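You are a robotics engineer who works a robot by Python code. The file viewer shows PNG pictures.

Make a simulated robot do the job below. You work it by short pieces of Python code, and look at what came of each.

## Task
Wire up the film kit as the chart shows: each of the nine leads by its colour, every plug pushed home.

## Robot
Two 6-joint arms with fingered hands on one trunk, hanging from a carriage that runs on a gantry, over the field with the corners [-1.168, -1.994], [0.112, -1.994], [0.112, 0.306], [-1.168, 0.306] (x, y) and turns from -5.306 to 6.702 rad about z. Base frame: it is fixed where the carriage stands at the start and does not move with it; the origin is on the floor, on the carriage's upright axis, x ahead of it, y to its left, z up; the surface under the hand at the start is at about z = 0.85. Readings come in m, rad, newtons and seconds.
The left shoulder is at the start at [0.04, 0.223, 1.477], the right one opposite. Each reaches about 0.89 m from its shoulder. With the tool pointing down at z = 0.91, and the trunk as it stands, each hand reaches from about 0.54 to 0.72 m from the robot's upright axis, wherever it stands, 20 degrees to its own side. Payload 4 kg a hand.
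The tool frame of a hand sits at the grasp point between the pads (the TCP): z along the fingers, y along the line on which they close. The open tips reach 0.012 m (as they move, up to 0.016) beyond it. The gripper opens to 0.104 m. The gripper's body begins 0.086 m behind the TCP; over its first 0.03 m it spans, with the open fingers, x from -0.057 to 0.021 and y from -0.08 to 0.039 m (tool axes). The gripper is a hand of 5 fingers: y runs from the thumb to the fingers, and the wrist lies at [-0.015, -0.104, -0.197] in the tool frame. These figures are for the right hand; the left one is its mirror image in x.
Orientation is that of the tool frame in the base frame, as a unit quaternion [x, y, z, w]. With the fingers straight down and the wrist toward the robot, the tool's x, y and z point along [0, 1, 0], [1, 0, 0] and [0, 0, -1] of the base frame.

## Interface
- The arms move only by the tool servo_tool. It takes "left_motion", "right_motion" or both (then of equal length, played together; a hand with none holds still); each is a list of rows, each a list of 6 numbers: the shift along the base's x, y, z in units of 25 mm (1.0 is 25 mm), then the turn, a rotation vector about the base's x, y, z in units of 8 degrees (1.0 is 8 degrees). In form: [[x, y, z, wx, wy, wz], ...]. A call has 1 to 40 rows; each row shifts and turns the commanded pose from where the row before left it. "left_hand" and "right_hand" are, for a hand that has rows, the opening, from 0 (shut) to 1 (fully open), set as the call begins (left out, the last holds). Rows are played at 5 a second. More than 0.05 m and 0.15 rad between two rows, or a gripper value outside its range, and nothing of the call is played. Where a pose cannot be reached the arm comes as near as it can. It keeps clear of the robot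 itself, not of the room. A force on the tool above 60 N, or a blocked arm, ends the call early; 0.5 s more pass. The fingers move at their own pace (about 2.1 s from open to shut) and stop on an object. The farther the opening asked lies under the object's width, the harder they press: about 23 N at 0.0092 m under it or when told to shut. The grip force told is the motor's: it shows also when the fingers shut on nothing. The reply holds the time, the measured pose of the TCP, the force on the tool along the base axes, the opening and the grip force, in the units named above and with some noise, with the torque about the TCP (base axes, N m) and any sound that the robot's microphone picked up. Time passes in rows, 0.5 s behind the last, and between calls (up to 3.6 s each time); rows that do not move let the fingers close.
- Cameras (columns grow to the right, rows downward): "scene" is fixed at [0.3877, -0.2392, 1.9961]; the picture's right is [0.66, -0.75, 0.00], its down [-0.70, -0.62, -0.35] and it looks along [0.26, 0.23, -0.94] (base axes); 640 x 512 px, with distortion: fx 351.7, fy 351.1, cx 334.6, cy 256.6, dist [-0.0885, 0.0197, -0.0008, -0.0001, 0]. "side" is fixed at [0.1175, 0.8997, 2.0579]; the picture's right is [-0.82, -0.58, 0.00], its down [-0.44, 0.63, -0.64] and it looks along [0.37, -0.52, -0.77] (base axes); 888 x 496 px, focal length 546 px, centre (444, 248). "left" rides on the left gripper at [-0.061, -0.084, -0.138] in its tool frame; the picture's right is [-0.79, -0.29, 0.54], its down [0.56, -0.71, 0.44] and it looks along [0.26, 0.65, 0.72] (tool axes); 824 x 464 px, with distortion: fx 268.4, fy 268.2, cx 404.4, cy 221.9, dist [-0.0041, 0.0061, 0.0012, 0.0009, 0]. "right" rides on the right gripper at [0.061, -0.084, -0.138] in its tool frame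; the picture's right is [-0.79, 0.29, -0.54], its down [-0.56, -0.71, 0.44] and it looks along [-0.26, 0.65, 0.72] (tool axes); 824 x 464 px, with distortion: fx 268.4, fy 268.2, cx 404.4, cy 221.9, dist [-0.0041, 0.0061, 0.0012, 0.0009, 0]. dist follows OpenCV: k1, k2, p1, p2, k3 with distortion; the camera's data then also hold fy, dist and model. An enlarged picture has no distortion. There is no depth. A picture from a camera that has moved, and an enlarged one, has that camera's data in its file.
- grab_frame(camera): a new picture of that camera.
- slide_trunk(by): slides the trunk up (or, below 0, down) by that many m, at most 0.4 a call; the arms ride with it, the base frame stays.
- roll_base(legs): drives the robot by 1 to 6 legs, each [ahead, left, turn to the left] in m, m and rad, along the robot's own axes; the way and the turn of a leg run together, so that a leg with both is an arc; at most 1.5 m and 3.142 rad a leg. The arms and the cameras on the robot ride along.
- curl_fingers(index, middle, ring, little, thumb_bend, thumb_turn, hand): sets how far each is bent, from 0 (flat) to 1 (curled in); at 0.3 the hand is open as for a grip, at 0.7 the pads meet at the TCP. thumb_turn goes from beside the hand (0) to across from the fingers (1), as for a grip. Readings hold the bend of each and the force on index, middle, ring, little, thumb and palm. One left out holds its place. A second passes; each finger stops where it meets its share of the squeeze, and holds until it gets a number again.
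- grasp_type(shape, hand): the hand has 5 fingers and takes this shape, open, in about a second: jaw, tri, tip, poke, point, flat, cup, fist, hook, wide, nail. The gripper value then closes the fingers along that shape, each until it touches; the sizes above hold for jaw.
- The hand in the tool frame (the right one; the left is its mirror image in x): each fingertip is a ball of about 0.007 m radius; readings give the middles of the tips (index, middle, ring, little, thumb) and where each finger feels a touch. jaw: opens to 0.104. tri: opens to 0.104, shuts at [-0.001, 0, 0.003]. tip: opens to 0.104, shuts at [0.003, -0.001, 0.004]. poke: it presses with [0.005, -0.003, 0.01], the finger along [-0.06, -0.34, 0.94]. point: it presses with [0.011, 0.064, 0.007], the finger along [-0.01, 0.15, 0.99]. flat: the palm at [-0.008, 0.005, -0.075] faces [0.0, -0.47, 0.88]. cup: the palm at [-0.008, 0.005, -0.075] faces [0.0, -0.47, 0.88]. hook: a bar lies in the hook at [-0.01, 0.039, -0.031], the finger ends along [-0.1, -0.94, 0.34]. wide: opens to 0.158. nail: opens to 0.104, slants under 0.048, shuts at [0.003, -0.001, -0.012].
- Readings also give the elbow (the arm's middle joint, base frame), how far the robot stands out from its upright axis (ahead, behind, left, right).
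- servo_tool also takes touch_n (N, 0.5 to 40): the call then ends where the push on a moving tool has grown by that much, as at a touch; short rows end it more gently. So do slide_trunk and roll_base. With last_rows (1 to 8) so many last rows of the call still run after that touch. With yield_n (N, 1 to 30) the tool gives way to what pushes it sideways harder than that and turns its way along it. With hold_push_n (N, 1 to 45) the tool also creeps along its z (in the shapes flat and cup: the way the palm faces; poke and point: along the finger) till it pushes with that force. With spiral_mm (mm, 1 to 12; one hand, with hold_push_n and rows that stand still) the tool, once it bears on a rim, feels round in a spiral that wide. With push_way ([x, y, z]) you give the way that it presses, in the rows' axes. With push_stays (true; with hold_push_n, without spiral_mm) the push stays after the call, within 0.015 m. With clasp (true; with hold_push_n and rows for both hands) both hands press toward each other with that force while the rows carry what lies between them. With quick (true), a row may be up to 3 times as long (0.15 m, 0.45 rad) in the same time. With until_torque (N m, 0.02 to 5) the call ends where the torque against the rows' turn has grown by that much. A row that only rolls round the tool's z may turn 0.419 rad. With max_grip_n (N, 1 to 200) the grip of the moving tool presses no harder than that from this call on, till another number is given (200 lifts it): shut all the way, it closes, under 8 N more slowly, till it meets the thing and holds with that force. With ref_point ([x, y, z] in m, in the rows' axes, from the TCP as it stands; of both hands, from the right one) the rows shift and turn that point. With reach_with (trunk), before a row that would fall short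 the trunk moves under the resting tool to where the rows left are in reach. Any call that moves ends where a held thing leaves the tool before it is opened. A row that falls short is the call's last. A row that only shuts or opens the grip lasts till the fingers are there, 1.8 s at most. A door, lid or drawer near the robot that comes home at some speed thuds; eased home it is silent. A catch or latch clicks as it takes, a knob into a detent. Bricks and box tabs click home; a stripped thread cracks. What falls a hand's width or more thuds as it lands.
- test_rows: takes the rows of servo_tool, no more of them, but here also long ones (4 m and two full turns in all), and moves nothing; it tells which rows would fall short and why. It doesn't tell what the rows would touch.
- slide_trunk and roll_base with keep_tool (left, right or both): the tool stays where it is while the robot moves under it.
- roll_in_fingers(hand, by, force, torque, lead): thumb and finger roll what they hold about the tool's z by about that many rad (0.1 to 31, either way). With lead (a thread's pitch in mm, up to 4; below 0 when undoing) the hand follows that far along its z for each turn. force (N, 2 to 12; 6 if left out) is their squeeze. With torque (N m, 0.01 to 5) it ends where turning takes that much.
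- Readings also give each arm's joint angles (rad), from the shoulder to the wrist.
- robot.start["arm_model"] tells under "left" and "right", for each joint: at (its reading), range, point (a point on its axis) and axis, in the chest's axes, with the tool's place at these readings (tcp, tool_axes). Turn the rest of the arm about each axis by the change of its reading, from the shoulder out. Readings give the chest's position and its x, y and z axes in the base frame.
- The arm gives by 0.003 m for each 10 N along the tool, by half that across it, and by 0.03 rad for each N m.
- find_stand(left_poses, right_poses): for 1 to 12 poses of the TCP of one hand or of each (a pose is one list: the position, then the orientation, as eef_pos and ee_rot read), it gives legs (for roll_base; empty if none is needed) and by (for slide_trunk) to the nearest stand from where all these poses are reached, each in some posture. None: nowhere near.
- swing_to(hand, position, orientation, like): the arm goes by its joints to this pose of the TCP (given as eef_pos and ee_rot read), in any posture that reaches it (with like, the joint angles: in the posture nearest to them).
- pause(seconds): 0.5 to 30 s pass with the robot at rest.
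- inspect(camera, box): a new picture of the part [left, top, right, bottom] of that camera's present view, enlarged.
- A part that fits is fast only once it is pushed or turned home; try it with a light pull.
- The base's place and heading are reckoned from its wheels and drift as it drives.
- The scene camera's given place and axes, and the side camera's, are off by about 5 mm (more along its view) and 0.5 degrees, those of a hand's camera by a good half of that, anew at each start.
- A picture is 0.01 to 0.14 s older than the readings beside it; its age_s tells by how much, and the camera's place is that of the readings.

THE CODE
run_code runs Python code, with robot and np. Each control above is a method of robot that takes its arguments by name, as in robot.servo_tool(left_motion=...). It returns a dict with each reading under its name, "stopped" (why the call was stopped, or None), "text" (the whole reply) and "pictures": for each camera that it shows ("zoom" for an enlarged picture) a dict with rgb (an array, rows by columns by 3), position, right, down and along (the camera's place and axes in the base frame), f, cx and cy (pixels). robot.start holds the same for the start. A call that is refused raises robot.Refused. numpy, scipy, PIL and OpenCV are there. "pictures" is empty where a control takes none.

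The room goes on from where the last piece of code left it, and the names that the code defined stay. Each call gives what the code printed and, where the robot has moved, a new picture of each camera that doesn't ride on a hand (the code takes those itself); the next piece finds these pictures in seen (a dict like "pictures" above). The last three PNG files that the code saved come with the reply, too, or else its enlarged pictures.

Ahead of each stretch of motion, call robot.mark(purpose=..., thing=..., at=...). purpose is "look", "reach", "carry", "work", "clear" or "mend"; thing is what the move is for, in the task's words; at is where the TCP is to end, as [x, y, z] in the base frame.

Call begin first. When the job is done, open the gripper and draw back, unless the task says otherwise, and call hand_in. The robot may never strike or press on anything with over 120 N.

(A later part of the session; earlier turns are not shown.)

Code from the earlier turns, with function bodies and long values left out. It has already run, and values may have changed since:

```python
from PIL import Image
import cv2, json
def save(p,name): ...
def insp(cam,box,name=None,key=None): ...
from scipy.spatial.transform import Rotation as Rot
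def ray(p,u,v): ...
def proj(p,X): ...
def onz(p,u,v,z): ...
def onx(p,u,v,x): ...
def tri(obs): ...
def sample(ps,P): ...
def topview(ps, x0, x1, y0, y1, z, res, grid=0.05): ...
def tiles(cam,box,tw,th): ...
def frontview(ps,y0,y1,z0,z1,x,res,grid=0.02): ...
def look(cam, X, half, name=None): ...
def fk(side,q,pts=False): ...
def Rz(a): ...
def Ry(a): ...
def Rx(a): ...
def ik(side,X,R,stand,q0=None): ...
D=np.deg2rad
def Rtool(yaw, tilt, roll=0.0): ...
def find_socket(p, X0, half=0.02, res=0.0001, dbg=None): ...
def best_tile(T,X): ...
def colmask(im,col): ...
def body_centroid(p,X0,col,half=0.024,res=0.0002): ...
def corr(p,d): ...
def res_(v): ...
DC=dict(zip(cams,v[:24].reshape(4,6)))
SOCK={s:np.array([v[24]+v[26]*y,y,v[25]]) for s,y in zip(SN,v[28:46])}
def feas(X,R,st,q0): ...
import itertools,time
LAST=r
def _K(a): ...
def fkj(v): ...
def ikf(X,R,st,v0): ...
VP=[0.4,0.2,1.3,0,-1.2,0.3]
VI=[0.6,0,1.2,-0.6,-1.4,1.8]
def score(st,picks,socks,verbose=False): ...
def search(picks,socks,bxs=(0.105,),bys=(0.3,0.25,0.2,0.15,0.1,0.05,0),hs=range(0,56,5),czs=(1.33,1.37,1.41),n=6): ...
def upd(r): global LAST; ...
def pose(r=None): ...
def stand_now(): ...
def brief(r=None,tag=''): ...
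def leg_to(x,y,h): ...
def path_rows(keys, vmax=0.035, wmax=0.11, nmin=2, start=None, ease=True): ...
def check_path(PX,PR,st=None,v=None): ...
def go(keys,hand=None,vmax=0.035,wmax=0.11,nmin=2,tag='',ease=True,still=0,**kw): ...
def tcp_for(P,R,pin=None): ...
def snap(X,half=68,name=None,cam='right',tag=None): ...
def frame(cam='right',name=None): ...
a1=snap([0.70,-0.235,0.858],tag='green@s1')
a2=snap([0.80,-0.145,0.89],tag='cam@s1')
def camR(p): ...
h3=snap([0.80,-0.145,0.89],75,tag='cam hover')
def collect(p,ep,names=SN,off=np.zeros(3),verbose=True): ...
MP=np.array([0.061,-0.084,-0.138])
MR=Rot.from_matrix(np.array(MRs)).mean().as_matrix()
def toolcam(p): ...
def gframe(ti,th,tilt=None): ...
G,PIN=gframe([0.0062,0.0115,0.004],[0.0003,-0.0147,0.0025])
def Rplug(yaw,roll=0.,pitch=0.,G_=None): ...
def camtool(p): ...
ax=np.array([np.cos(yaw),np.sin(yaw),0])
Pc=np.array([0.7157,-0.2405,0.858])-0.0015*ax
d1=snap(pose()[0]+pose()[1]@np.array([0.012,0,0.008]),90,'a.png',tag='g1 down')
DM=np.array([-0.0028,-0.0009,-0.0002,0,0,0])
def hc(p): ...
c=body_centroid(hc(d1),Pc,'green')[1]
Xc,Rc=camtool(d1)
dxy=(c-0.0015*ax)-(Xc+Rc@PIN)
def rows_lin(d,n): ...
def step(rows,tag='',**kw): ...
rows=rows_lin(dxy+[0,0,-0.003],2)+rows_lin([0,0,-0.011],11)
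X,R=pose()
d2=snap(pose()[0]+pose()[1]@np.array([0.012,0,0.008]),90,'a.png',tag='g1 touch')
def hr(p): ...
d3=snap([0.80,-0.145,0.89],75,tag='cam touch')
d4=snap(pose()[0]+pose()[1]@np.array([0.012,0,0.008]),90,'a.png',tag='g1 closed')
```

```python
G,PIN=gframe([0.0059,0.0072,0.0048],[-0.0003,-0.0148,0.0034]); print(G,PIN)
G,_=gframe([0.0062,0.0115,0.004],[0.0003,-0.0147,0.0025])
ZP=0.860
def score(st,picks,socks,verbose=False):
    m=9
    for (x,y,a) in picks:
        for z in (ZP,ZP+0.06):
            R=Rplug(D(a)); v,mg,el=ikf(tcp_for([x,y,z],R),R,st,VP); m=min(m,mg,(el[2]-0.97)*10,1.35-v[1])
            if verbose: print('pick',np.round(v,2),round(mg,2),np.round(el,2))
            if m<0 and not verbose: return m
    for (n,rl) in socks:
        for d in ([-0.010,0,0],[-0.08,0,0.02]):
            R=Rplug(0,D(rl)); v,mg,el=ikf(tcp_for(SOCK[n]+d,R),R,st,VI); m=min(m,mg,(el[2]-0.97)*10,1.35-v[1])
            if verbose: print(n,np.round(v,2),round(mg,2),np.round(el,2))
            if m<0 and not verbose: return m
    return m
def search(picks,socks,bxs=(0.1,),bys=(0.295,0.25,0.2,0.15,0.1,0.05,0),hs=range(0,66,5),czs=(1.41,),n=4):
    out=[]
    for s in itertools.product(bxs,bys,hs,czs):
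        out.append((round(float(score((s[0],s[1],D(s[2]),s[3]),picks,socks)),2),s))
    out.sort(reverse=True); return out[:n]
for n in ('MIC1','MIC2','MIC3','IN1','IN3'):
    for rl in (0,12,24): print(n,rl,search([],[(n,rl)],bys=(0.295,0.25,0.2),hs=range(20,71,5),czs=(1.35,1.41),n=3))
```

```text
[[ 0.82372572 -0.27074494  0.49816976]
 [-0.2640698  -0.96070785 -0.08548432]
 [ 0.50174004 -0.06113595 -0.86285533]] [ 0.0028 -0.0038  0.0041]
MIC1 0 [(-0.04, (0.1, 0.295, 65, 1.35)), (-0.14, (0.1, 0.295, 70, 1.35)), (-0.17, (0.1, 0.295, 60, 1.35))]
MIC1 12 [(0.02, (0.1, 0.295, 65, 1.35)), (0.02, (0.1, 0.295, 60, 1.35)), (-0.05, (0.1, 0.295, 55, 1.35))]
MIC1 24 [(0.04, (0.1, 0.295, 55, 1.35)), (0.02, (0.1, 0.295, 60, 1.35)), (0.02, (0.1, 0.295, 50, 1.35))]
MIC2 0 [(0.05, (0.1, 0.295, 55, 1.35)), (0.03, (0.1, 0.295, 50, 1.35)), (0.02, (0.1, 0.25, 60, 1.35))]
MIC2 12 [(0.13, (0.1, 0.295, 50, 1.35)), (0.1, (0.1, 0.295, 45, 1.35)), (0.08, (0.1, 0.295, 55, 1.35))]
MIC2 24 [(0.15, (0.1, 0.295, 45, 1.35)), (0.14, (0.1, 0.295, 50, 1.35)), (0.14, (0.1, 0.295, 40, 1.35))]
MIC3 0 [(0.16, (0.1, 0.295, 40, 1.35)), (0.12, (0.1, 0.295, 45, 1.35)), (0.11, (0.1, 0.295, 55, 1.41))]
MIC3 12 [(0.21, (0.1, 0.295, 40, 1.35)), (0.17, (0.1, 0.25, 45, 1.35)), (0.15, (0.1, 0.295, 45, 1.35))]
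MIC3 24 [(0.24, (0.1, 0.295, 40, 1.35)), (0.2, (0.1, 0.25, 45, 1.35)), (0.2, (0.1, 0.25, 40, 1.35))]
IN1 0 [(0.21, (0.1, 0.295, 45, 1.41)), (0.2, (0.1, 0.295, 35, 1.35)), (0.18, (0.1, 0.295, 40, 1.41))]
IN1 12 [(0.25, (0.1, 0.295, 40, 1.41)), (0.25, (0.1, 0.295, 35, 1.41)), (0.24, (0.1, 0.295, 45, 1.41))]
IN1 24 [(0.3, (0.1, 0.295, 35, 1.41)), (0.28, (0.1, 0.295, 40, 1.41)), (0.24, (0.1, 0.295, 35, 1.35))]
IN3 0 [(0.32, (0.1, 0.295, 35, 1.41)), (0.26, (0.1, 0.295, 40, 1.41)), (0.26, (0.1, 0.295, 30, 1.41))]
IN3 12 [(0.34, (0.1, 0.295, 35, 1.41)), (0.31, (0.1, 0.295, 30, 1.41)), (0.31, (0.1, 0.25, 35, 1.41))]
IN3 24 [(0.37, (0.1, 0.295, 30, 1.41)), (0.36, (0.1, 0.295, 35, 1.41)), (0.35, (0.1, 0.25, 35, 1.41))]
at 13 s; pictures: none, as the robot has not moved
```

```python
CMD=pose()
def go(keys,hand=None,vmax=0.035,wmax=0.11,nmin=2,tag='',ease=True,still=0,**kw):
    global CMD
    rows,PX,PR=path_rows(keys,vmax,wmax,nmin,start=CMD,ease=ease)
    m,ez,v=check_path(PX,PR)
    assert m>-0.001 and ez>0.96,('path',m,ez,v)
    rows+= [[0]*6]*still
    if hand is not None: kw['right_hand']=hand
    r=upd(robot.servo_tool(right_motion=rows,**kw)); X,R=pose()
    CMD=(np.array(keys[-1][0],float),keys[-1][1]) if r['stopped'] is None else pose()
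    brief(r,tag); print('    n',len(rows),'margin',round(m,2),'err mm',np.round((X-keys[-1][0])*1000,1),'deg',np.round(np.rad2deg(Rot.from_matrix(R@keys[-1][1].T).as_rotvec()),2))
    return r
def step(rows,tag='',**kw):
    global CMD
    r=upd(robot.servo_tool(right_motion=[list(map(float,x)) for x in rows],**kw)); brief(r,tag)
    if r['stopped'] is None:
        X,R=CMD
        for x in rows: X=X+np.array(x[:3])*0.025; R=Rot.from_rotvec(np.array(x[3:])*D(8)).as_matrix()@R
        CMD=(X,R)
    else: CMD=pose()
    return r
def brief(r=None,tag=''):
    r=r or LAST; X,R=pose(r); ff=r['right_finger forces']
    print(tag,'t',r['time_s'],'STOP' if r['stopped'] else '',(r['stopped'] or '')[:70],'X',np.round(X,4),'F',r['right_force'],'T',r['right_torque'],'w',r['right_width'],'ff',ff[0],ff[4],max(ff[1:4]+ff[5:]))
    ex=[l for l in r['text'].split('\n') if not l.startswith(('left_','right_','time_s','trunk travel','robot x','stands out','chest','right joints','stopped in'))]
    if ex: print('   ',ex)
def drive(x,y,h,**kw):
    global CMD
    r=upd(robot.roll_base(legs=[leg_to(x,y,h)],**kw)); CMD=pose(); brief(r,'drive'); print('   stand',r['robot x, y, heading']); return r
def before_drive(X,R,to):
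    # where the tool has to be now so that it ends at X,R after driving to the stand "to"
    bx,by,bh,_=stand_now(); Q=Rz(bh-to[2])
    return np.array([bx,by,0])+Q@(np.array(X)-[to[0],to[1],0]),Q@R
to=(0.1,0.27,D(32))
print(score(to+(1.408,),[],[('IN3',0)],True))
Re=Rplug(D(12)); Xe=tcp_for([0.735,0.215,0.945],Re)
Xb,Rb=before_drive(Xe,Re,to); print(Xb)
robot.mark(purpose='carry',thing='green lead to MIXER IN 3',at=[float(a) for a in np.round(SOCK['IN3']-[0.05,0,0],3)])
X,R=CMD
go([(X+[0,0,0.025],R),(X+[-0.003,0.04,0.07],Rplug(D(65))),(Xb,Rb)],vmax=0.03,tag='lift')
frame(); c1=snap(pose()[0]+pose()[1]@np.array([0.012,0,0.008]),90,'a.png',tag='g1 carry'); print(camtool(c1)[0],LAST['right_fingertips'])
```

```text
IN3 [ 0.6  -0.06  0.67 -0.79 -1.49  2.74] 0.26 [0.43 0.24 1.14]
IN3 [ 0.36 -0.14  1.1  -0.87 -1.65  2.62] 0.26 [0.35 0.22 1.1 ]
0.2572004427949983
[ 0.67281903 -0.07811086  0.94690747]
lift t 17.1   X [ 0.6734 -0.0793  0.9486] F [-1.0, -0.7, 0.0] T [0.02, 0.01, 0.0] w 0.0073 ff 8.8 8.0 0.1
    n 17 margin 0.35 err mm [ 0.6 -1.2  1.7] deg [-0.4  -0.03 -0.19]
[ 0.67240115 -0.07962531  0.94896358] [[0.0064, 0.0077, 0.0037], [-0.01, -0.003, -0.0591], [-0.0268, -0.0042, -0.0664], [-0.0428, -0.0068, -0.0715], [0.0025, -0.0137, 0.0029]]
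at 17 s; pictures: scene, side, a.png
```

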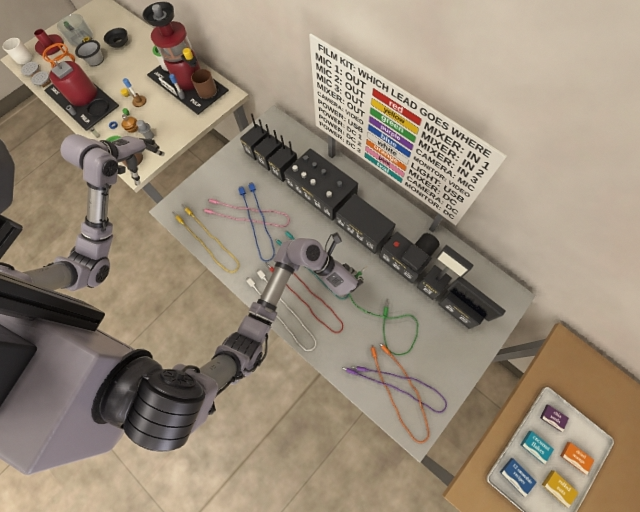

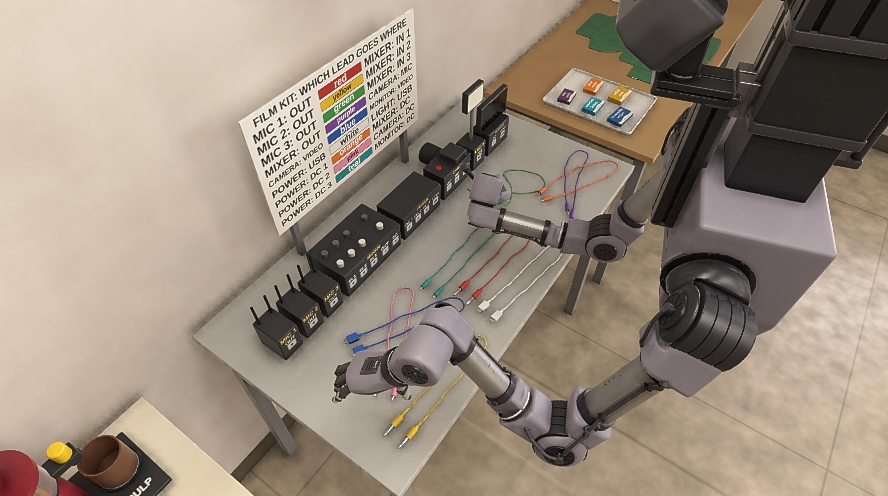

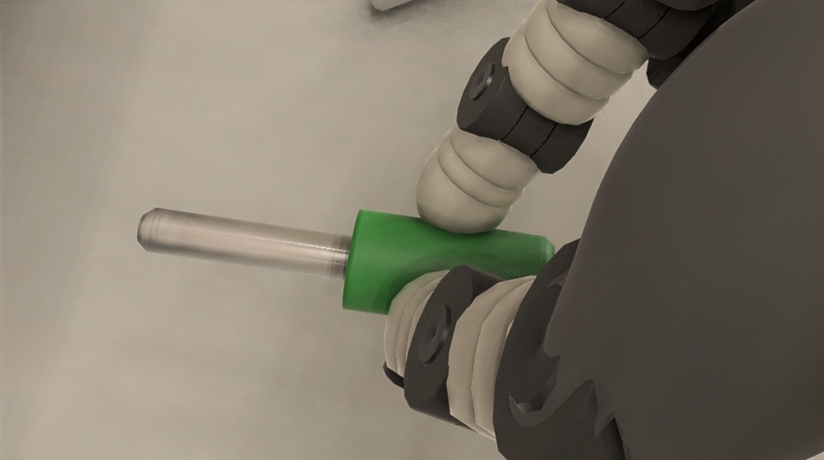

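```python
drive(*to)
frame(name='a.png'); c2=snap(pose()[0]+pose()[1]@np.array([0.012,0,0.008]),90,'b.png',tag='g1 carry2'); print(camtool(c2)[0],LAST['right_fingertips'])
c3=snap(SOCK['IN3'],110,'c.png',tag='mixer')
```

```text
leg [0.075 0.11 ] 0.257 max x,y [0.1  0.27]
drive t 19.8 STOP stopped in leg 1: the held thing left the tool; the commanded pose is  X [0.7236 0.1423 0.9477] F [0.9, 0.7, 0.4] T [0.0, 0.03, -0.01] w 0.0 ff 0.1 0.0 0.1
   stand [0.0973, 0.2374, 0.494]
[0.72458972 0.14157908 0.94984769] [[0.005, -0.0004, 0.003], [-0.0102, -0.0043, -0.0537], [-0.0264, -0.0067, -0.0609], [-0.042, -0.0091, -0.0676], [-0.0027, -0.0037, 0.0014]]
at 20 s; pictures: scene, side, a.png, b.png, c.png
```

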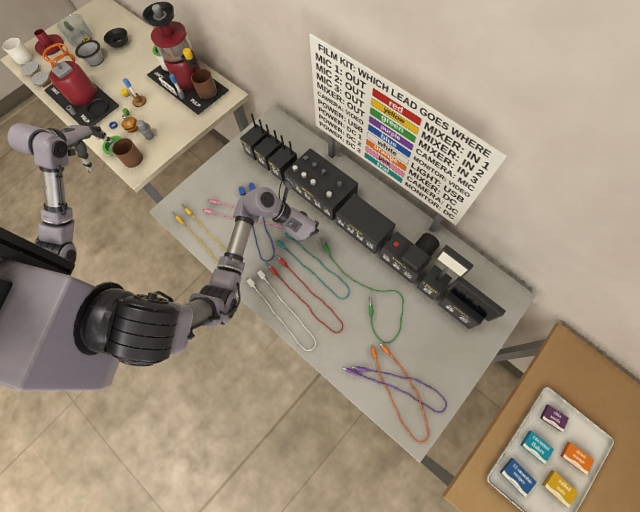

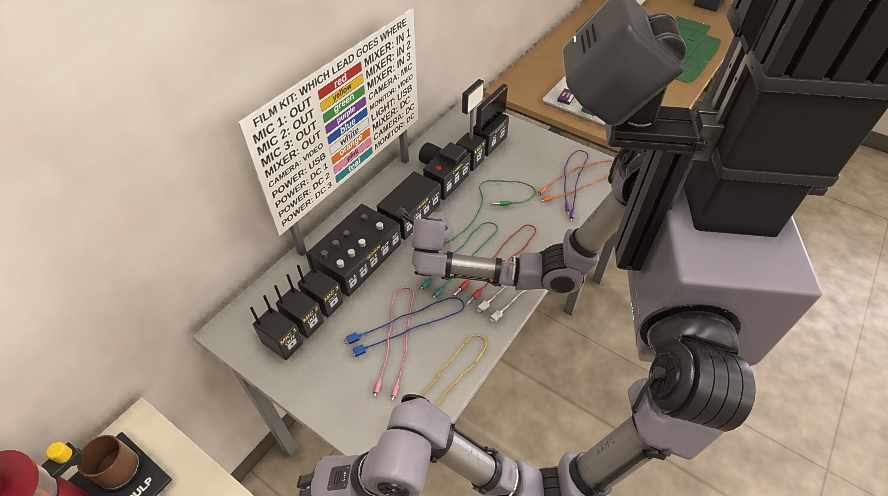

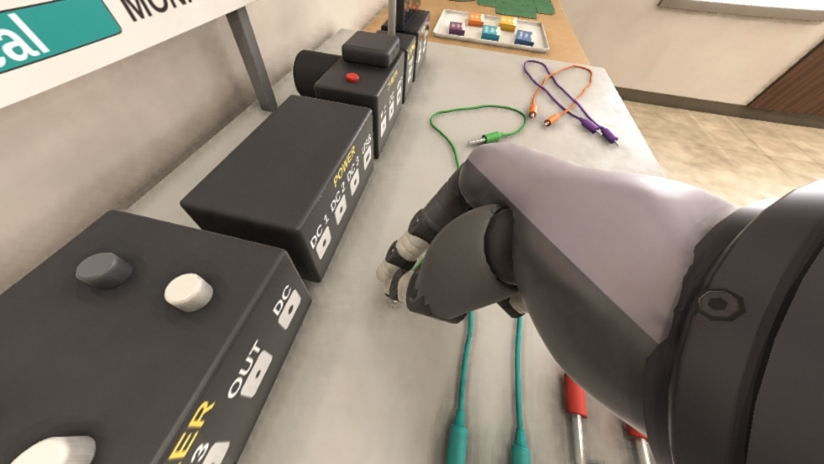

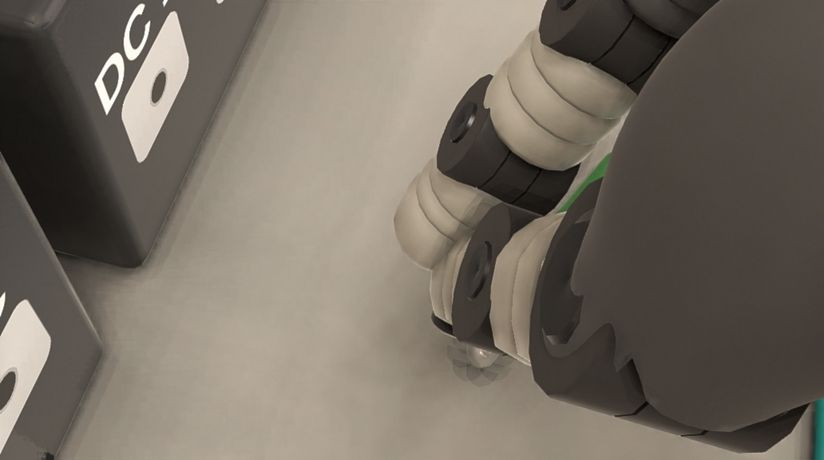

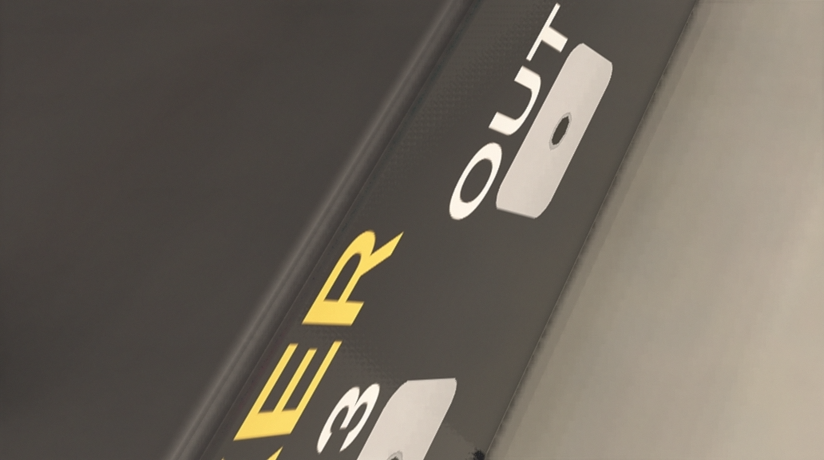

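```python
import os,glob
fs=sorted(glob.glob('*.png')); print(fs[-22:])
im=Image.open([f for f in fs if 'zoom' in f][-1]); print(im.info)
```

```text
['a.png', 'b.png', 'c.png']
Traceback (most recent call last):
  File "code27", line 4, in <module>
    im=Image.open([f for f in fs if 'zoom' in f][-1]); print(im.info)
                  ~~~~~~~~~~~~~~~~~~~~~~~~~~~~~~^^^^
IndexError: list index out of range
at 20 s; pictures: none, as the robot has not moved
```

```python
print(os.getcwd(),os.listdir('.')[:20])
for d in os.listdir('.'):
    if os.path.isdir(d): print(d,sorted(os.listdir(d))[-16:])
f1=look('scene',[0.72,0.07,0.86],54,'a.png')
f2=look('side',[0.72,0.0,0.86],74,'b.png')
ims=[p['rgb'][130:400,300:620] for p in (d2,d4,c1)]
Image.fromarray(cv2.resize(np.hstack(ims),None,fx=1.6,fy=1.6,interpolation=cv2.INTER_CUBIC)).save('c.png')
```

```text
/workdir/runs/start0 ['now.json', '.link', '.new', 'a.png', '.mark', 'c.png', '.shown', 'printed.txt', 'pics', 'b.png']
.link ['out21', 'out22', 'out23', 'out24', 'out25', 'out26', 'out27', 'out3', 'out4', 'out5', 'out6', 'out7', 'out8', 'out9', 'pid', 'up']
.shown ['020_1.jpg', '020_1.png', '022_0.jpg', '022_0.png', '023_0.jpg', '023_0.png', '023_1.jpg', '023_1.png', '025_0.jpg', '025_0.png', '026_0.jpg', '026_0.png', '026_1.jpg', '026_1.png', '026_2.jpg', '026_2.png']
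pics ['106_zoom.json', '106_zoom.png', '107_scene.json', '107_scene.png', '107_side.json', '107_side.png', '109_right.json', '109_right.png', '110_zoom.json', '110_zoom.png', '111_zoom.json', '111_zoom.png', '112_scene.json', '112_scene.png', '112_side.json', '112_side.png']
at 21 s; pictures: a.png, b.png, c.png
```

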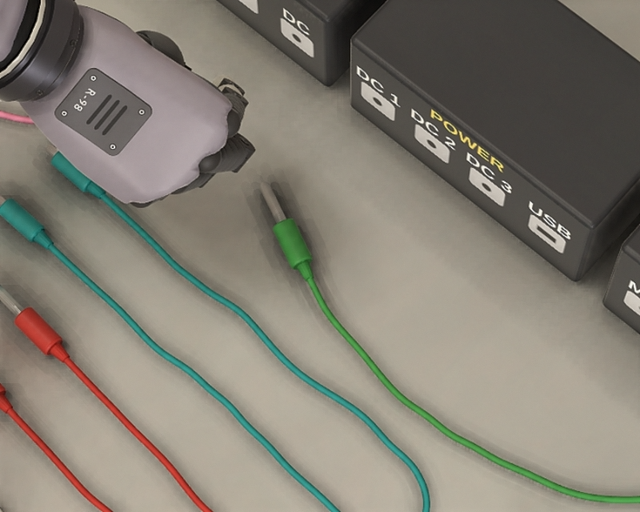

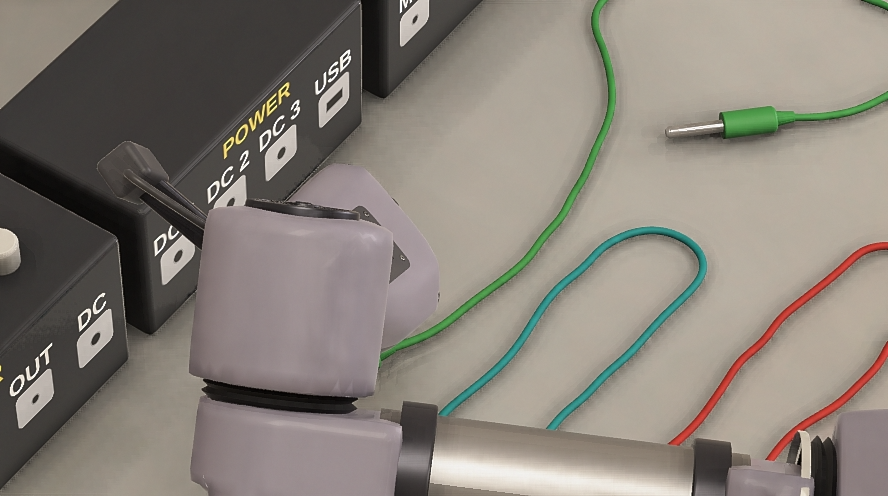

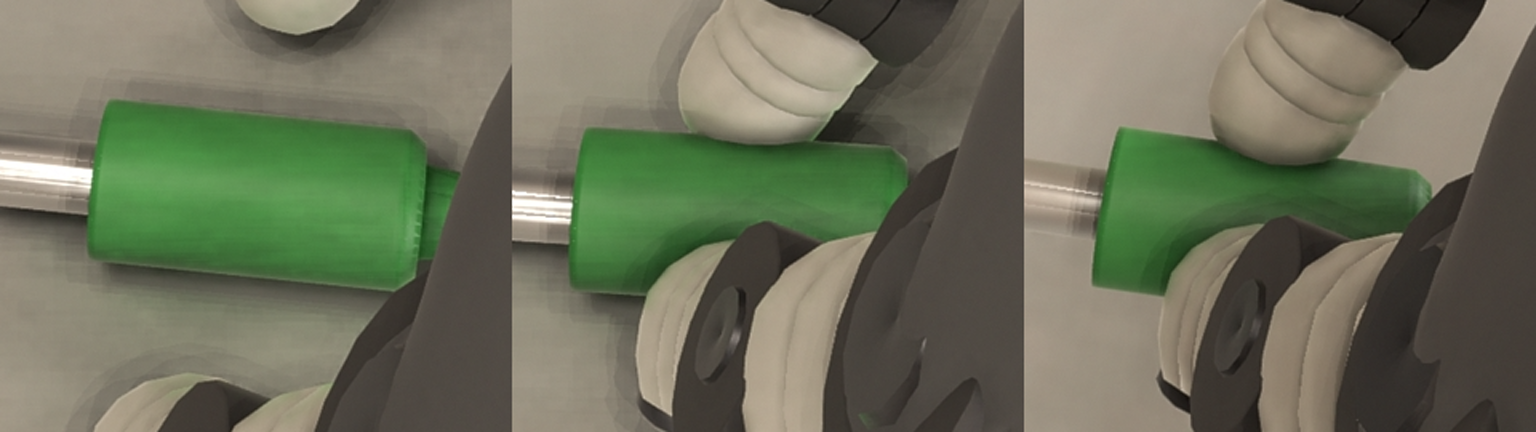

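```python
def loadpic(n):
    j=json.load(open(f'pics/{n}.json')); j['rgb']=np.array(Image.open(f'pics/{n}.png').convert('RGB'))
    for k in('position','right','down','along'): j[k]=np.array(j[k],float)
    return j
zs=[f[:-5] for f in sorted(os.listdir('pics')) if f.endswith('zoom.json')][-12:]
for n in zs:
    j=loadpic(n); print(n,j['position'],j['f'])
sz=[loadpic(n) for n in zs if abs(loadpic(n)['position'][2]-2.0579)<1e-3]
print(len(sz))
ims=[cv2.resize(p['rgb'][170:350,350:550],None,fx=4,fy=4,interpolation=cv2.INTER_CUBIC) for p in sz[:2]]
Image.fromarray(np.hstack(ims)).save('a.png')
```

```text
088_zoom [ 0.6311 -0.2358  1.0598] 1622.4
091_zoom [ 0.6423 -0.238   1.0222] 1221.5
092_zoom [0.1175 0.8997 2.0579] 3263.3
097_zoom [ 0.6385 -0.234   1.0174] 1221.5
098_zoom [ 0.6385 -0.234   1.0174] 1443.8
101_zoom [ 0.6401 -0.2354  1.0173] 1220.5
102_zoom [0.1175 0.8997 2.0579] 3263.3
106_zoom [ 0.6771 -0.0025  1.1034] 1209.5
110_zoom [0.7141 0.2181 1.1043] 1220.5
111_zoom [0.7141 0.2181 1.1043] 993.4
113_zoom [ 0.3877 -0.2392  1.9961] 2059.4
114_zoom [0.1175 0.8997 2.0579] 3263.3
3
at 21 s; pictures: a.png
```

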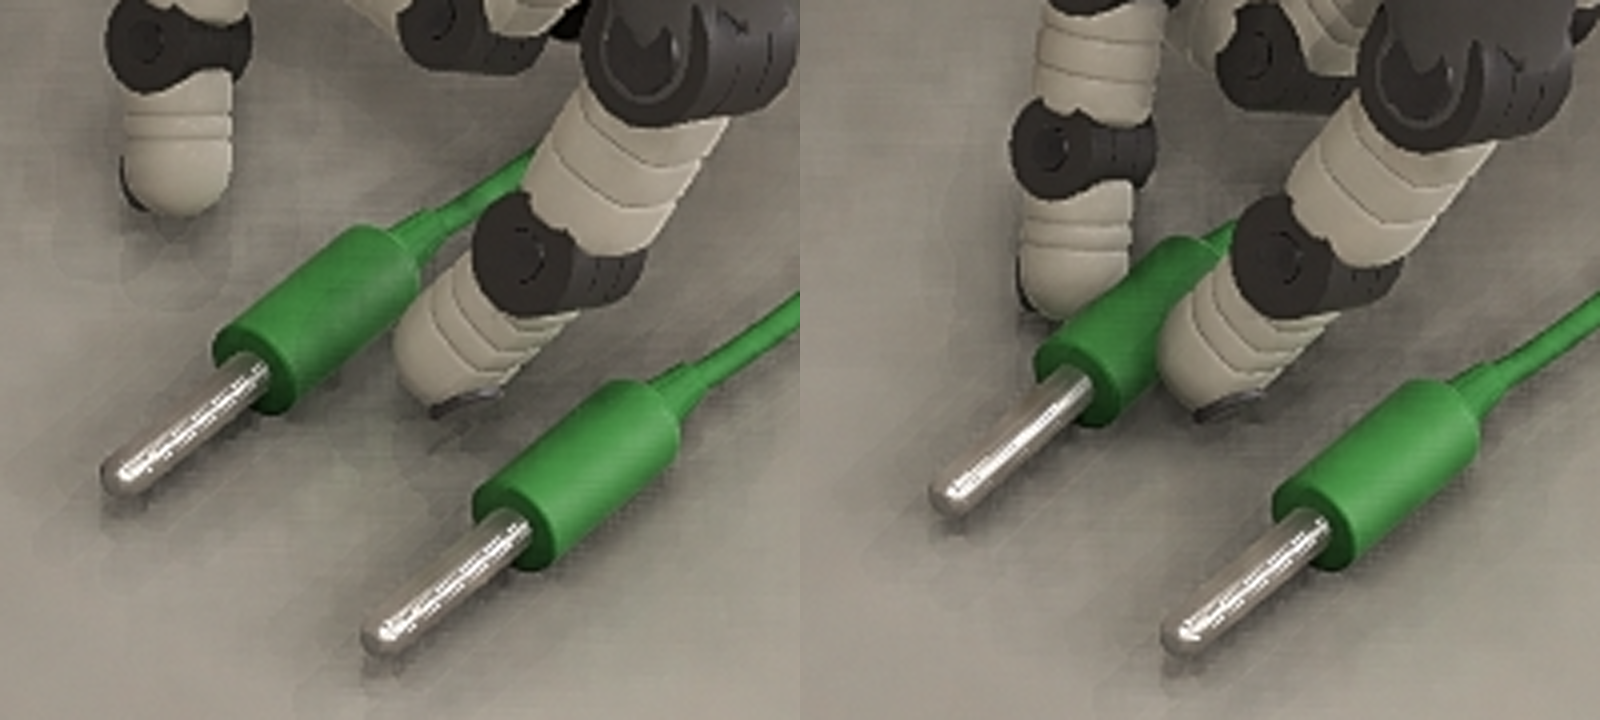

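```python
s_=corr(sz[1],DC['side']); q=hr(d4)
for nm,a,b in (('index',(453,174),(418.75,237)),('front',(347,261),(419,266.25)),('pin',(147,248),(388.25,293.75))):
    print(nm,tri([(q,*a),(s_,*b)]))
X,R=d4['X'],d4['R']; print('index by reading',X+R@d4['tips'][0],'thumb',X+R@d4['tips'][4])
print(proj(s_,X+R@d4['tips'][0]),proj(s_,X+R@d4['tips'][4]),proj(q,X+R@d4['tips'][0]),proj(q,X+R@d4['tips'][4]))
```

```text
index (array([ 0.72495166, -0.24159909,  0.85978048]), [0.2, 0.2])
front (array([ 0.71456616, -0.22658972,  0.85514686]), [0.8, 0.8])
pin (array([ 0.71659302, -0.1988247 ,  0.85584082]), [0.6, 0.6])
index by reading [ 0.72403568 -0.24215634  0.85941816] thumb [ 0.70121082 -0.24036595  0.8589489 ]
[420.91620358 237.94666288] [455.67161495 257.42228588] [456.96787739 179.67881218] [445.8775876  333.61054513]
at 21 s; pictures: none, as the robot has not moved
```

```python
def plug_top(ps,X0,half=0.05,res=0.00015,z=0.8555,name='a.png'):
    im=topview(ps,X0[0]-half,X0[0]+half,X0[1]-half,X0[1]+half,z,res,0.01); 
    if name: Image.fromarray(im).save(name)
    return im
f1c=corr(f1,DC['scene'])
print(body_centroid(f1c,np.array([0.715,0.085,0.8586]),'green')[1])
plug_top([f1c],[0.715,0.085],z=0.8586)
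robot.mark(purpose='mend',thing='green lead, fallen plug',at=[0.715,0.085,0.86])
r=upd(robot.grasp_type(shape='nail',hand='right')); print(r['right_fingertips'],r['right_bend'],r['right_width'])
frame(name='b.png')
```

```text
[0.70940536 0.08427573 0.8586    ]
[[0.0095, 0.0542, 0.0046], [-0.0094, -0.0047, -0.0474], [-0.0256, -0.0079, -0.056], [-0.0421, -0.0098, -0.0622], [0.0, -0.0547, 0.0033]] [0.33, 0.93, 0.95, 0.96, 0.33, 0.98] 0.0971
at 22 s; pictures: scene, side, a.png, b.png
```

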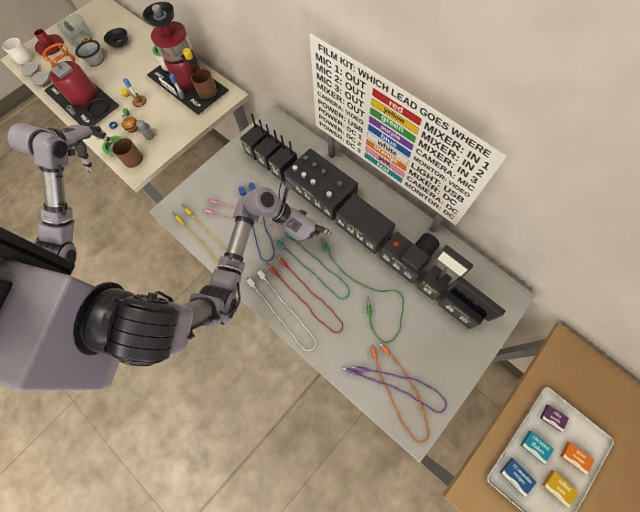

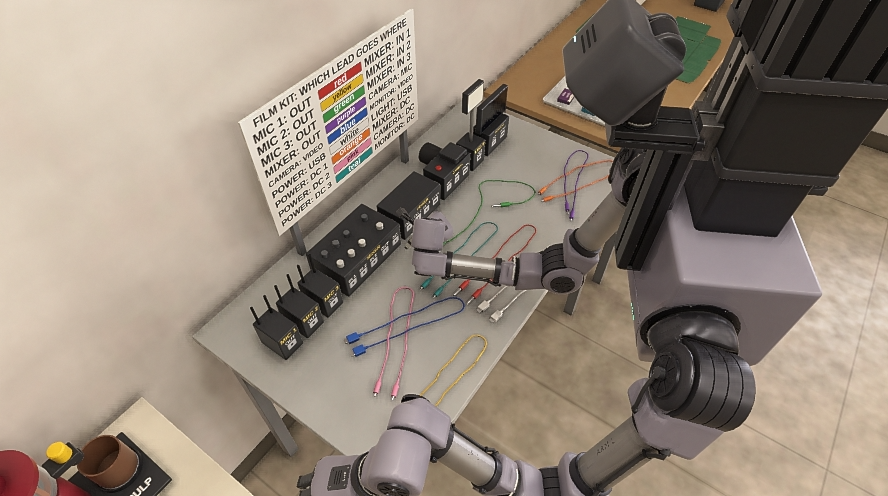

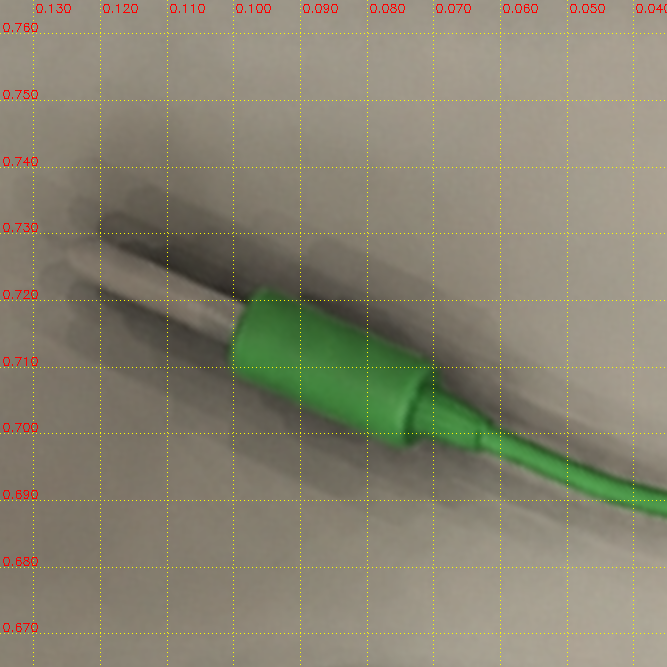

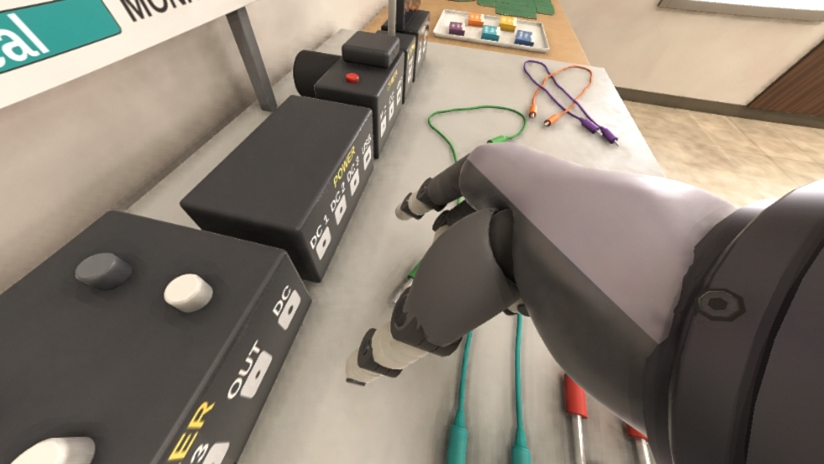

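```python
TILT=D(20)
G,PIN=gframe([0.0062,0.0125,-0.010],[0.0012,-0.0150,-0.011]); print(G,PIN)
Pc=np.array([0.7094,0.0843,0.8555]); yaw=D(67); ax=np.array([np.cos(yaw),np.sin(yaw),0]); R=Rplug(yaw)
go([(tcp_for(Pc-0.002*ax+[0,0,0.03],R),R)],hand=0.26,still=2,tag='hover'); print(LAST['right_fingertips'],LAST['right_bend'],LAST['right_joint angles'])
frame(); e1=snap(pose()[0]+pose()[1]@np.array([0.012,0,0.004]),90,'a.png',tag='g1 hover2'); print(camtool(e1)[0])
e2=look('side',Pc+[0,0,0.02],74,'b.png')
e3=snap(SOCK['MOUT'],90,tag='mixer')
```

```text
[[ 0.92258055 -0.17877106  0.34188601]
 [-0.18014783 -0.98324084 -0.02800385]
 [ 0.34116256 -0.03575421 -0.93932409]] [ 0.0037  -0.00125 -0.0105 ]
hover t 25.6   X [0.7116 0.0806 0.8731] F [1.2, 0.3, -0.6] T [0.03, -0.01, 0.0] w 0.0283 ff 0.0 0.1 0.1
    n 14 margin 0.34 err mm [ 2.1 -1.4 -1.2] deg [-0.16  0.26 -0.27]
[[0.0081, 0.02, -0.0121], [-0.0094, -0.0047, -0.0474], [-0.0263, -0.0061, -0.0551], [-0.0421, -0.0098, -0.0622], [0.0007, -0.0228, -0.0131]] [0.71, 0.93, 0.95, 0.96, 0.5, 1.0] [-0.099, 0.29, 0.0, 1.604, -0.202, -0.979, 1.382]
[0.71127558 0.08021736 0.87577121]
at 26 s; pictures: scene, side, a.png, b.png
```

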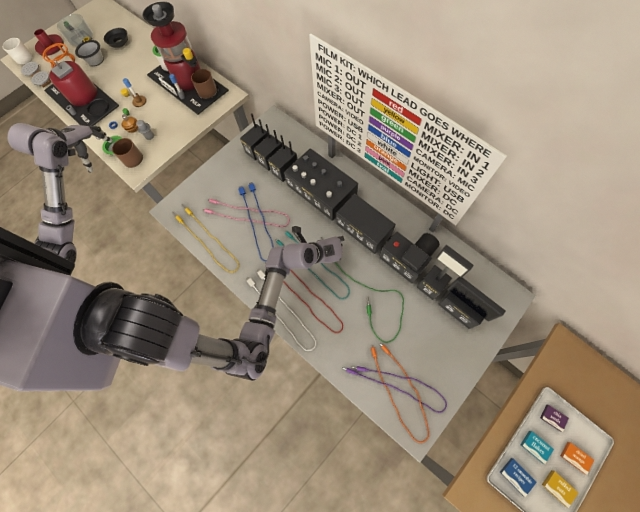

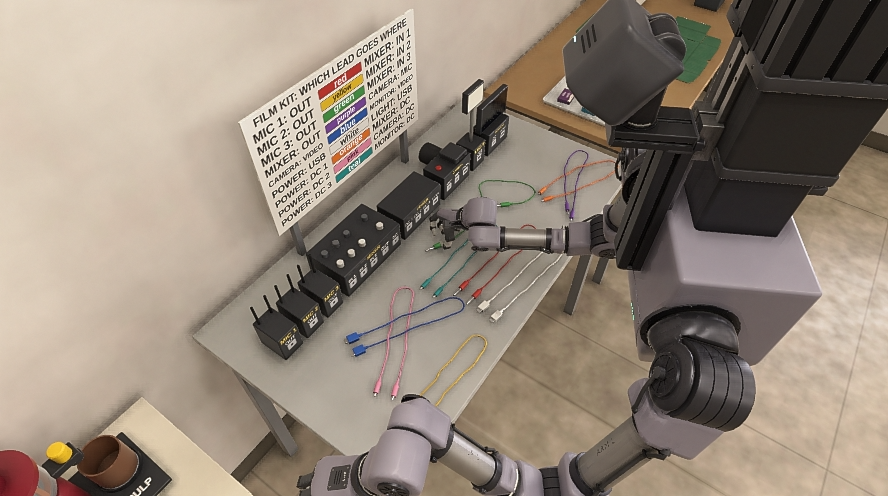

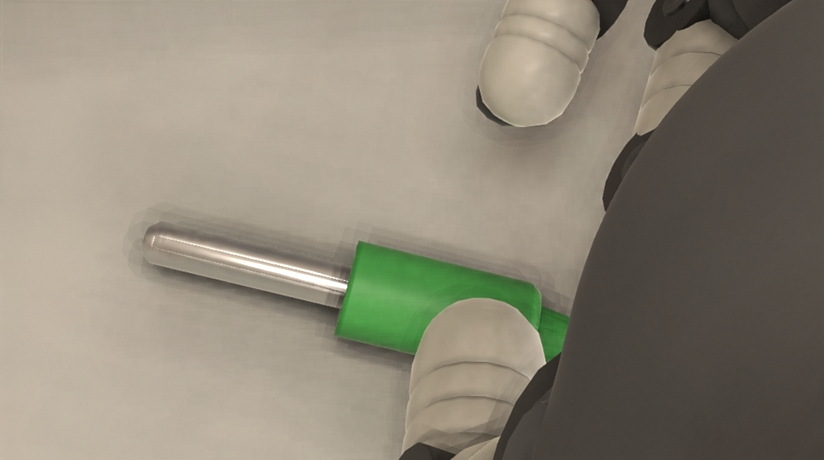

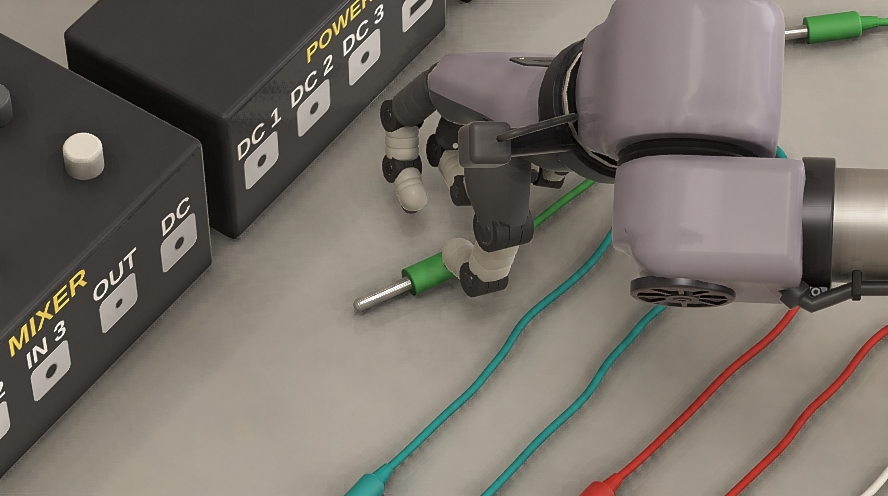

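```python
X,R=pose()
e4=snap(X+R@np.array([0.0,-0.02,-0.012]),150,'a.png',tag='nail geom')
e5=look('scene',X+[0,0,0.01],54,'b.png')
e6=look('left',X+[0,0,0.01],68,'c.png')
print(e6['position'])
```

```text
[0.3578 0.6769 1.2467]
at 26 s; pictures: a.png, b.png, c.png
```

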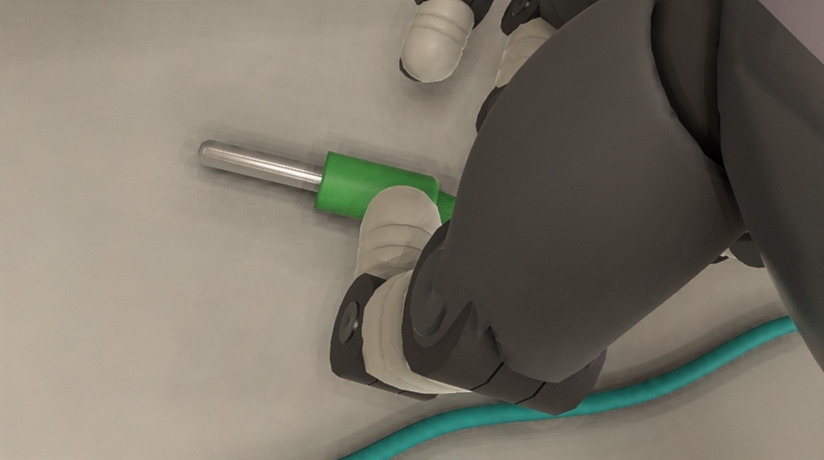

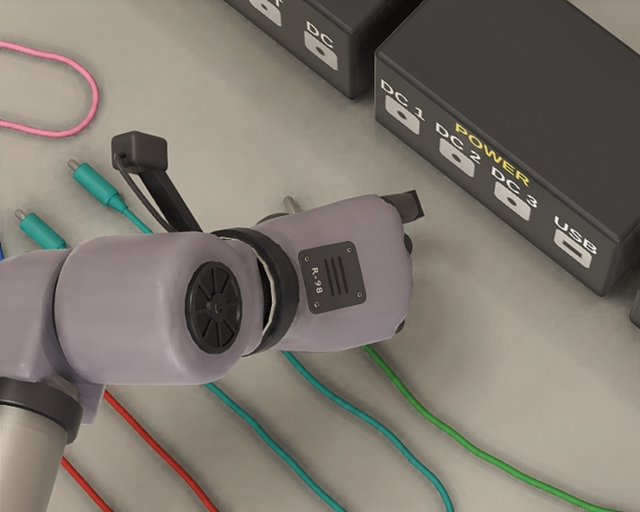

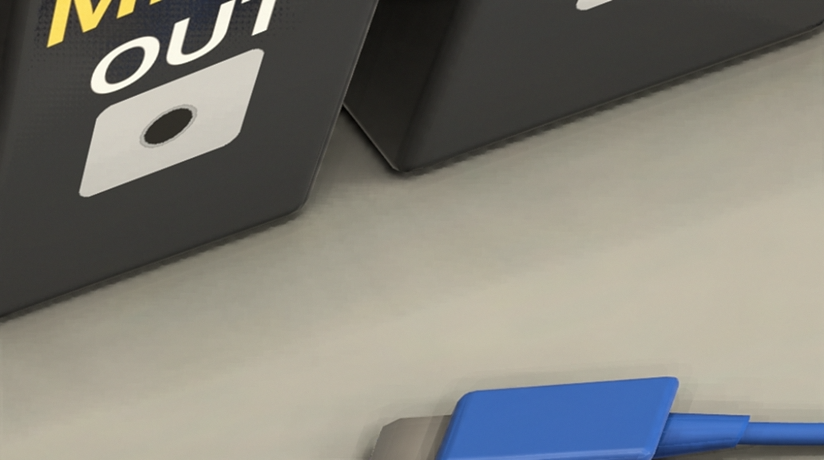

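```python
s_=corr(e2,DC['side']); X,R=pose()
for nm,a,b in (('thumb tip',(400,222),(459,253)),('index tip',(432,52),(411,196)),('IP face',(350,320),(467,281)),('MCP face',(428,300),(487,236)),('pin',(210,153),(362,303)),('front',(323,181),(408,284))):
    P,e=tri([(hr(e4),*a),(s_,*b)]); print(nm,np.round(P,4),'tool',np.round(R.T@(P-X),4),e)
print(onz(hr(e1),157,244,0.8555),onz(hr(e1),348,290,0.8555),onz(hr(e1),540,335,0.8555))
print('teal',onz(hr(e4),450,420,0.8505),onz(hr(e4),620,397,0.8505))
print('tips',X+R@np.array(LAST['right_fingertips'][0]),X+R@np.array(LAST['right_fingertips'][4]))
print([np.round((find_socket(hr(e3),SOCK[s],res=0.00015)[1]-SOCK[s])*1000,1) for s in ('MOUT','MDC')])
```

```text
thumb tip [0.691  0.0906 0.8886] tool [ 0.0021 -0.0232 -0.015 ] [0.2, 0.2]
index tip [0.7331 0.07   0.8818] tool [ 0.0061  0.0235 -0.0078] [0.6, 0.6]
IP face [0.6751 0.1054 0.8932] tool [ 0.0068 -0.0447 -0.0175] [0.5, 0.5]
MCP face [0.6685 0.1004 0.925 ] tool [ 0.01   -0.0484 -0.05  ] [0.4, 0.4]
pin [0.7246 0.1228 0.8601] tool [ 0.0354 -0.0122  0.0268] [0.0, 0.0]
front [0.7158 0.097  0.8547] tool [ 0.0088 -0.0051  0.0229] [0.5, 0.5]
[0.7268273  0.12332304 0.8555    ] [0.71504362 0.09735365 0.8555    ] [0.7029973 0.0703415 0.8555   ]
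teal [0.65801198 0.07947705 0.8505    ] [0.65245256 0.03812662 0.8505    ]
tips [0.73055746 0.07223212 0.88661344] [0.69086145 0.08988876 0.88635033]
[array([ 0. ,  0.6, -0.2]), array([ 0. ,  0.4, -0.4])]
at 26 s; pictures: none, as the robot has not moved
```

```python
rows=rows_lin([-0.0023,0.0017,-0.021],3)+[[0]*6]
step(rows,'down')
step(rows_lin([0,0,-0.012],12),'touch',touch_n=3.0)
X,R=pose(); T=np.array(LAST['right_fingertips']); print('tips',X+R@T[0],X+R@T[4],T[0],T[4],LAST['right_finger forces'])
frame(); e7=snap(X+R@np.array([0.012,0,-0.008]),90,'a.png',tag='g1 touch2')
e8=look('side',Pc+[0,0,0.01],74,'b.png')
```

```text
down t 26.9   X [0.7076 0.0826 0.8529] F [1.3, 0.2, -0.2] T [-0.03, -0.03, -0.03] w 0.0283 ff 0.1 0.0 0.0
touch t 29.5 STOP stopped in row 11 (right hand): the force on the tool changed by as mu X [0.709  0.0824 0.8457] F [0.5, 0.2, 0.6] T [0.0, 0.0, 0.02] w 0.0287 ff 0.0 0.4 0.1
tips [0.72795746 0.07403212 0.85921344] [0.68994827 0.0907918  0.85896044] [ 0.0081  0.02   -0.0121] [ 0.0009 -0.0209 -0.0131] [0.0, 0.0, 0.0, 0.1, 0.4, 0.1]
at 30 s; pictures: scene, side, a.png, b.png
```

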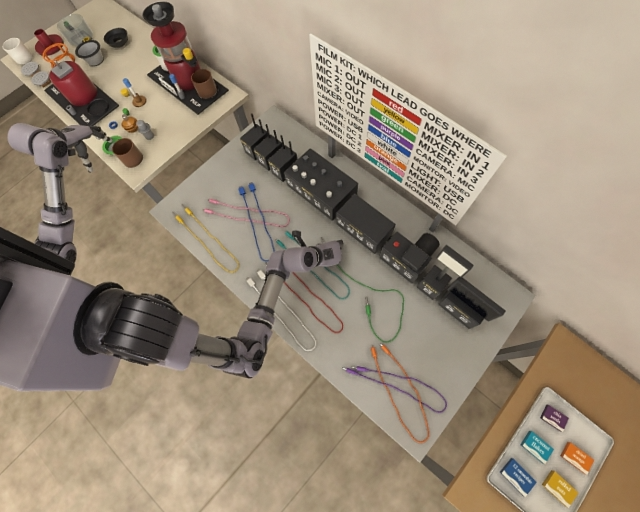

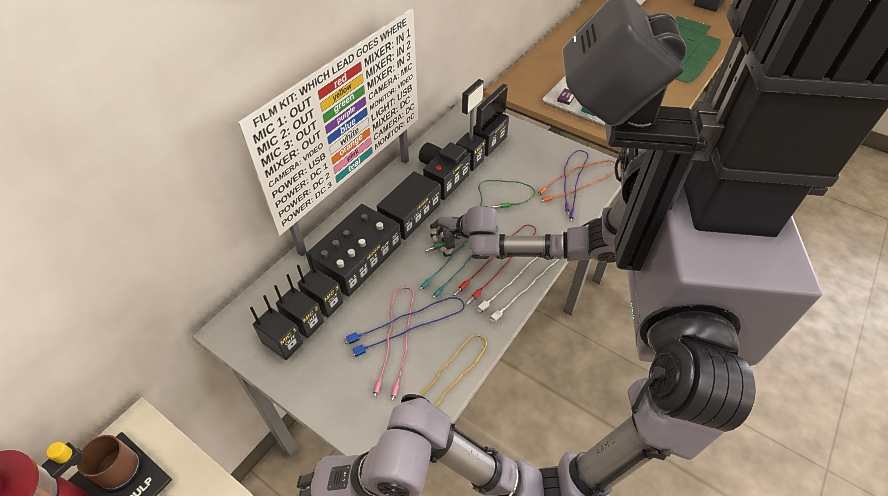

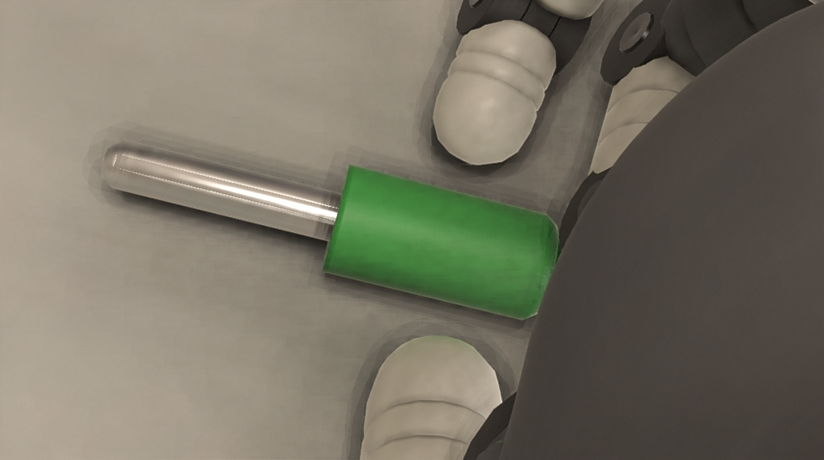

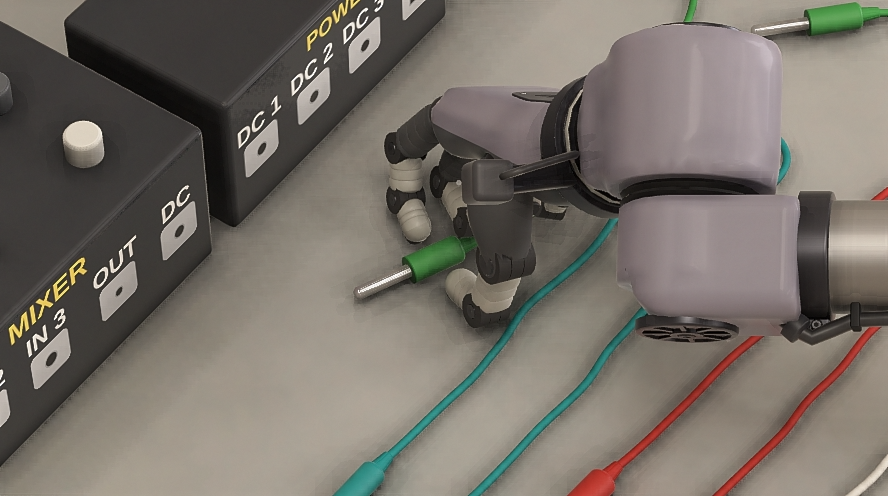

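```python
def tipinfo(tag=''):
    X,R=pose(); T=np.array(LAST['right_fingertips']); print('  ',tag,'tips z',np.round([(X+R@T[0])[2],(X+R@T[4])[2]],4),T[0],T[4],'dist',round(np.linalg.norm(T[0]-T[4]),4),'gf',LAST['right_gripper_force'])
step([[0]*6]*5,'close',right_hand=0.0,max_grip_n=5,hold_push_n=3,push_way=[0,0,-1]); CMD=pose(); tipinfo()
X,R=pose(); frame(); e9=snap(X+R@np.array([0.012,0,-0.008]),90,'a.png',tag='g1 closed2')
e10=look('side',Pc+[0,0,0.01],74,'b.png')
```

```text
close t 32.1   X [0.7086 0.0801 0.8446] F [-1.5, 0.3, 3.4] T [-0.01, 0.01, 0.0] w 0.009 ff 4.6 6.9 0.1
    tips z [0.8581 0.8585] [ 0.0072  0.0074 -0.012 ] [ 0.0007 -0.0148 -0.0141] dist 0.0232 gf 4.9
at 32 s; pictures: scene, side, a.png, b.png
```

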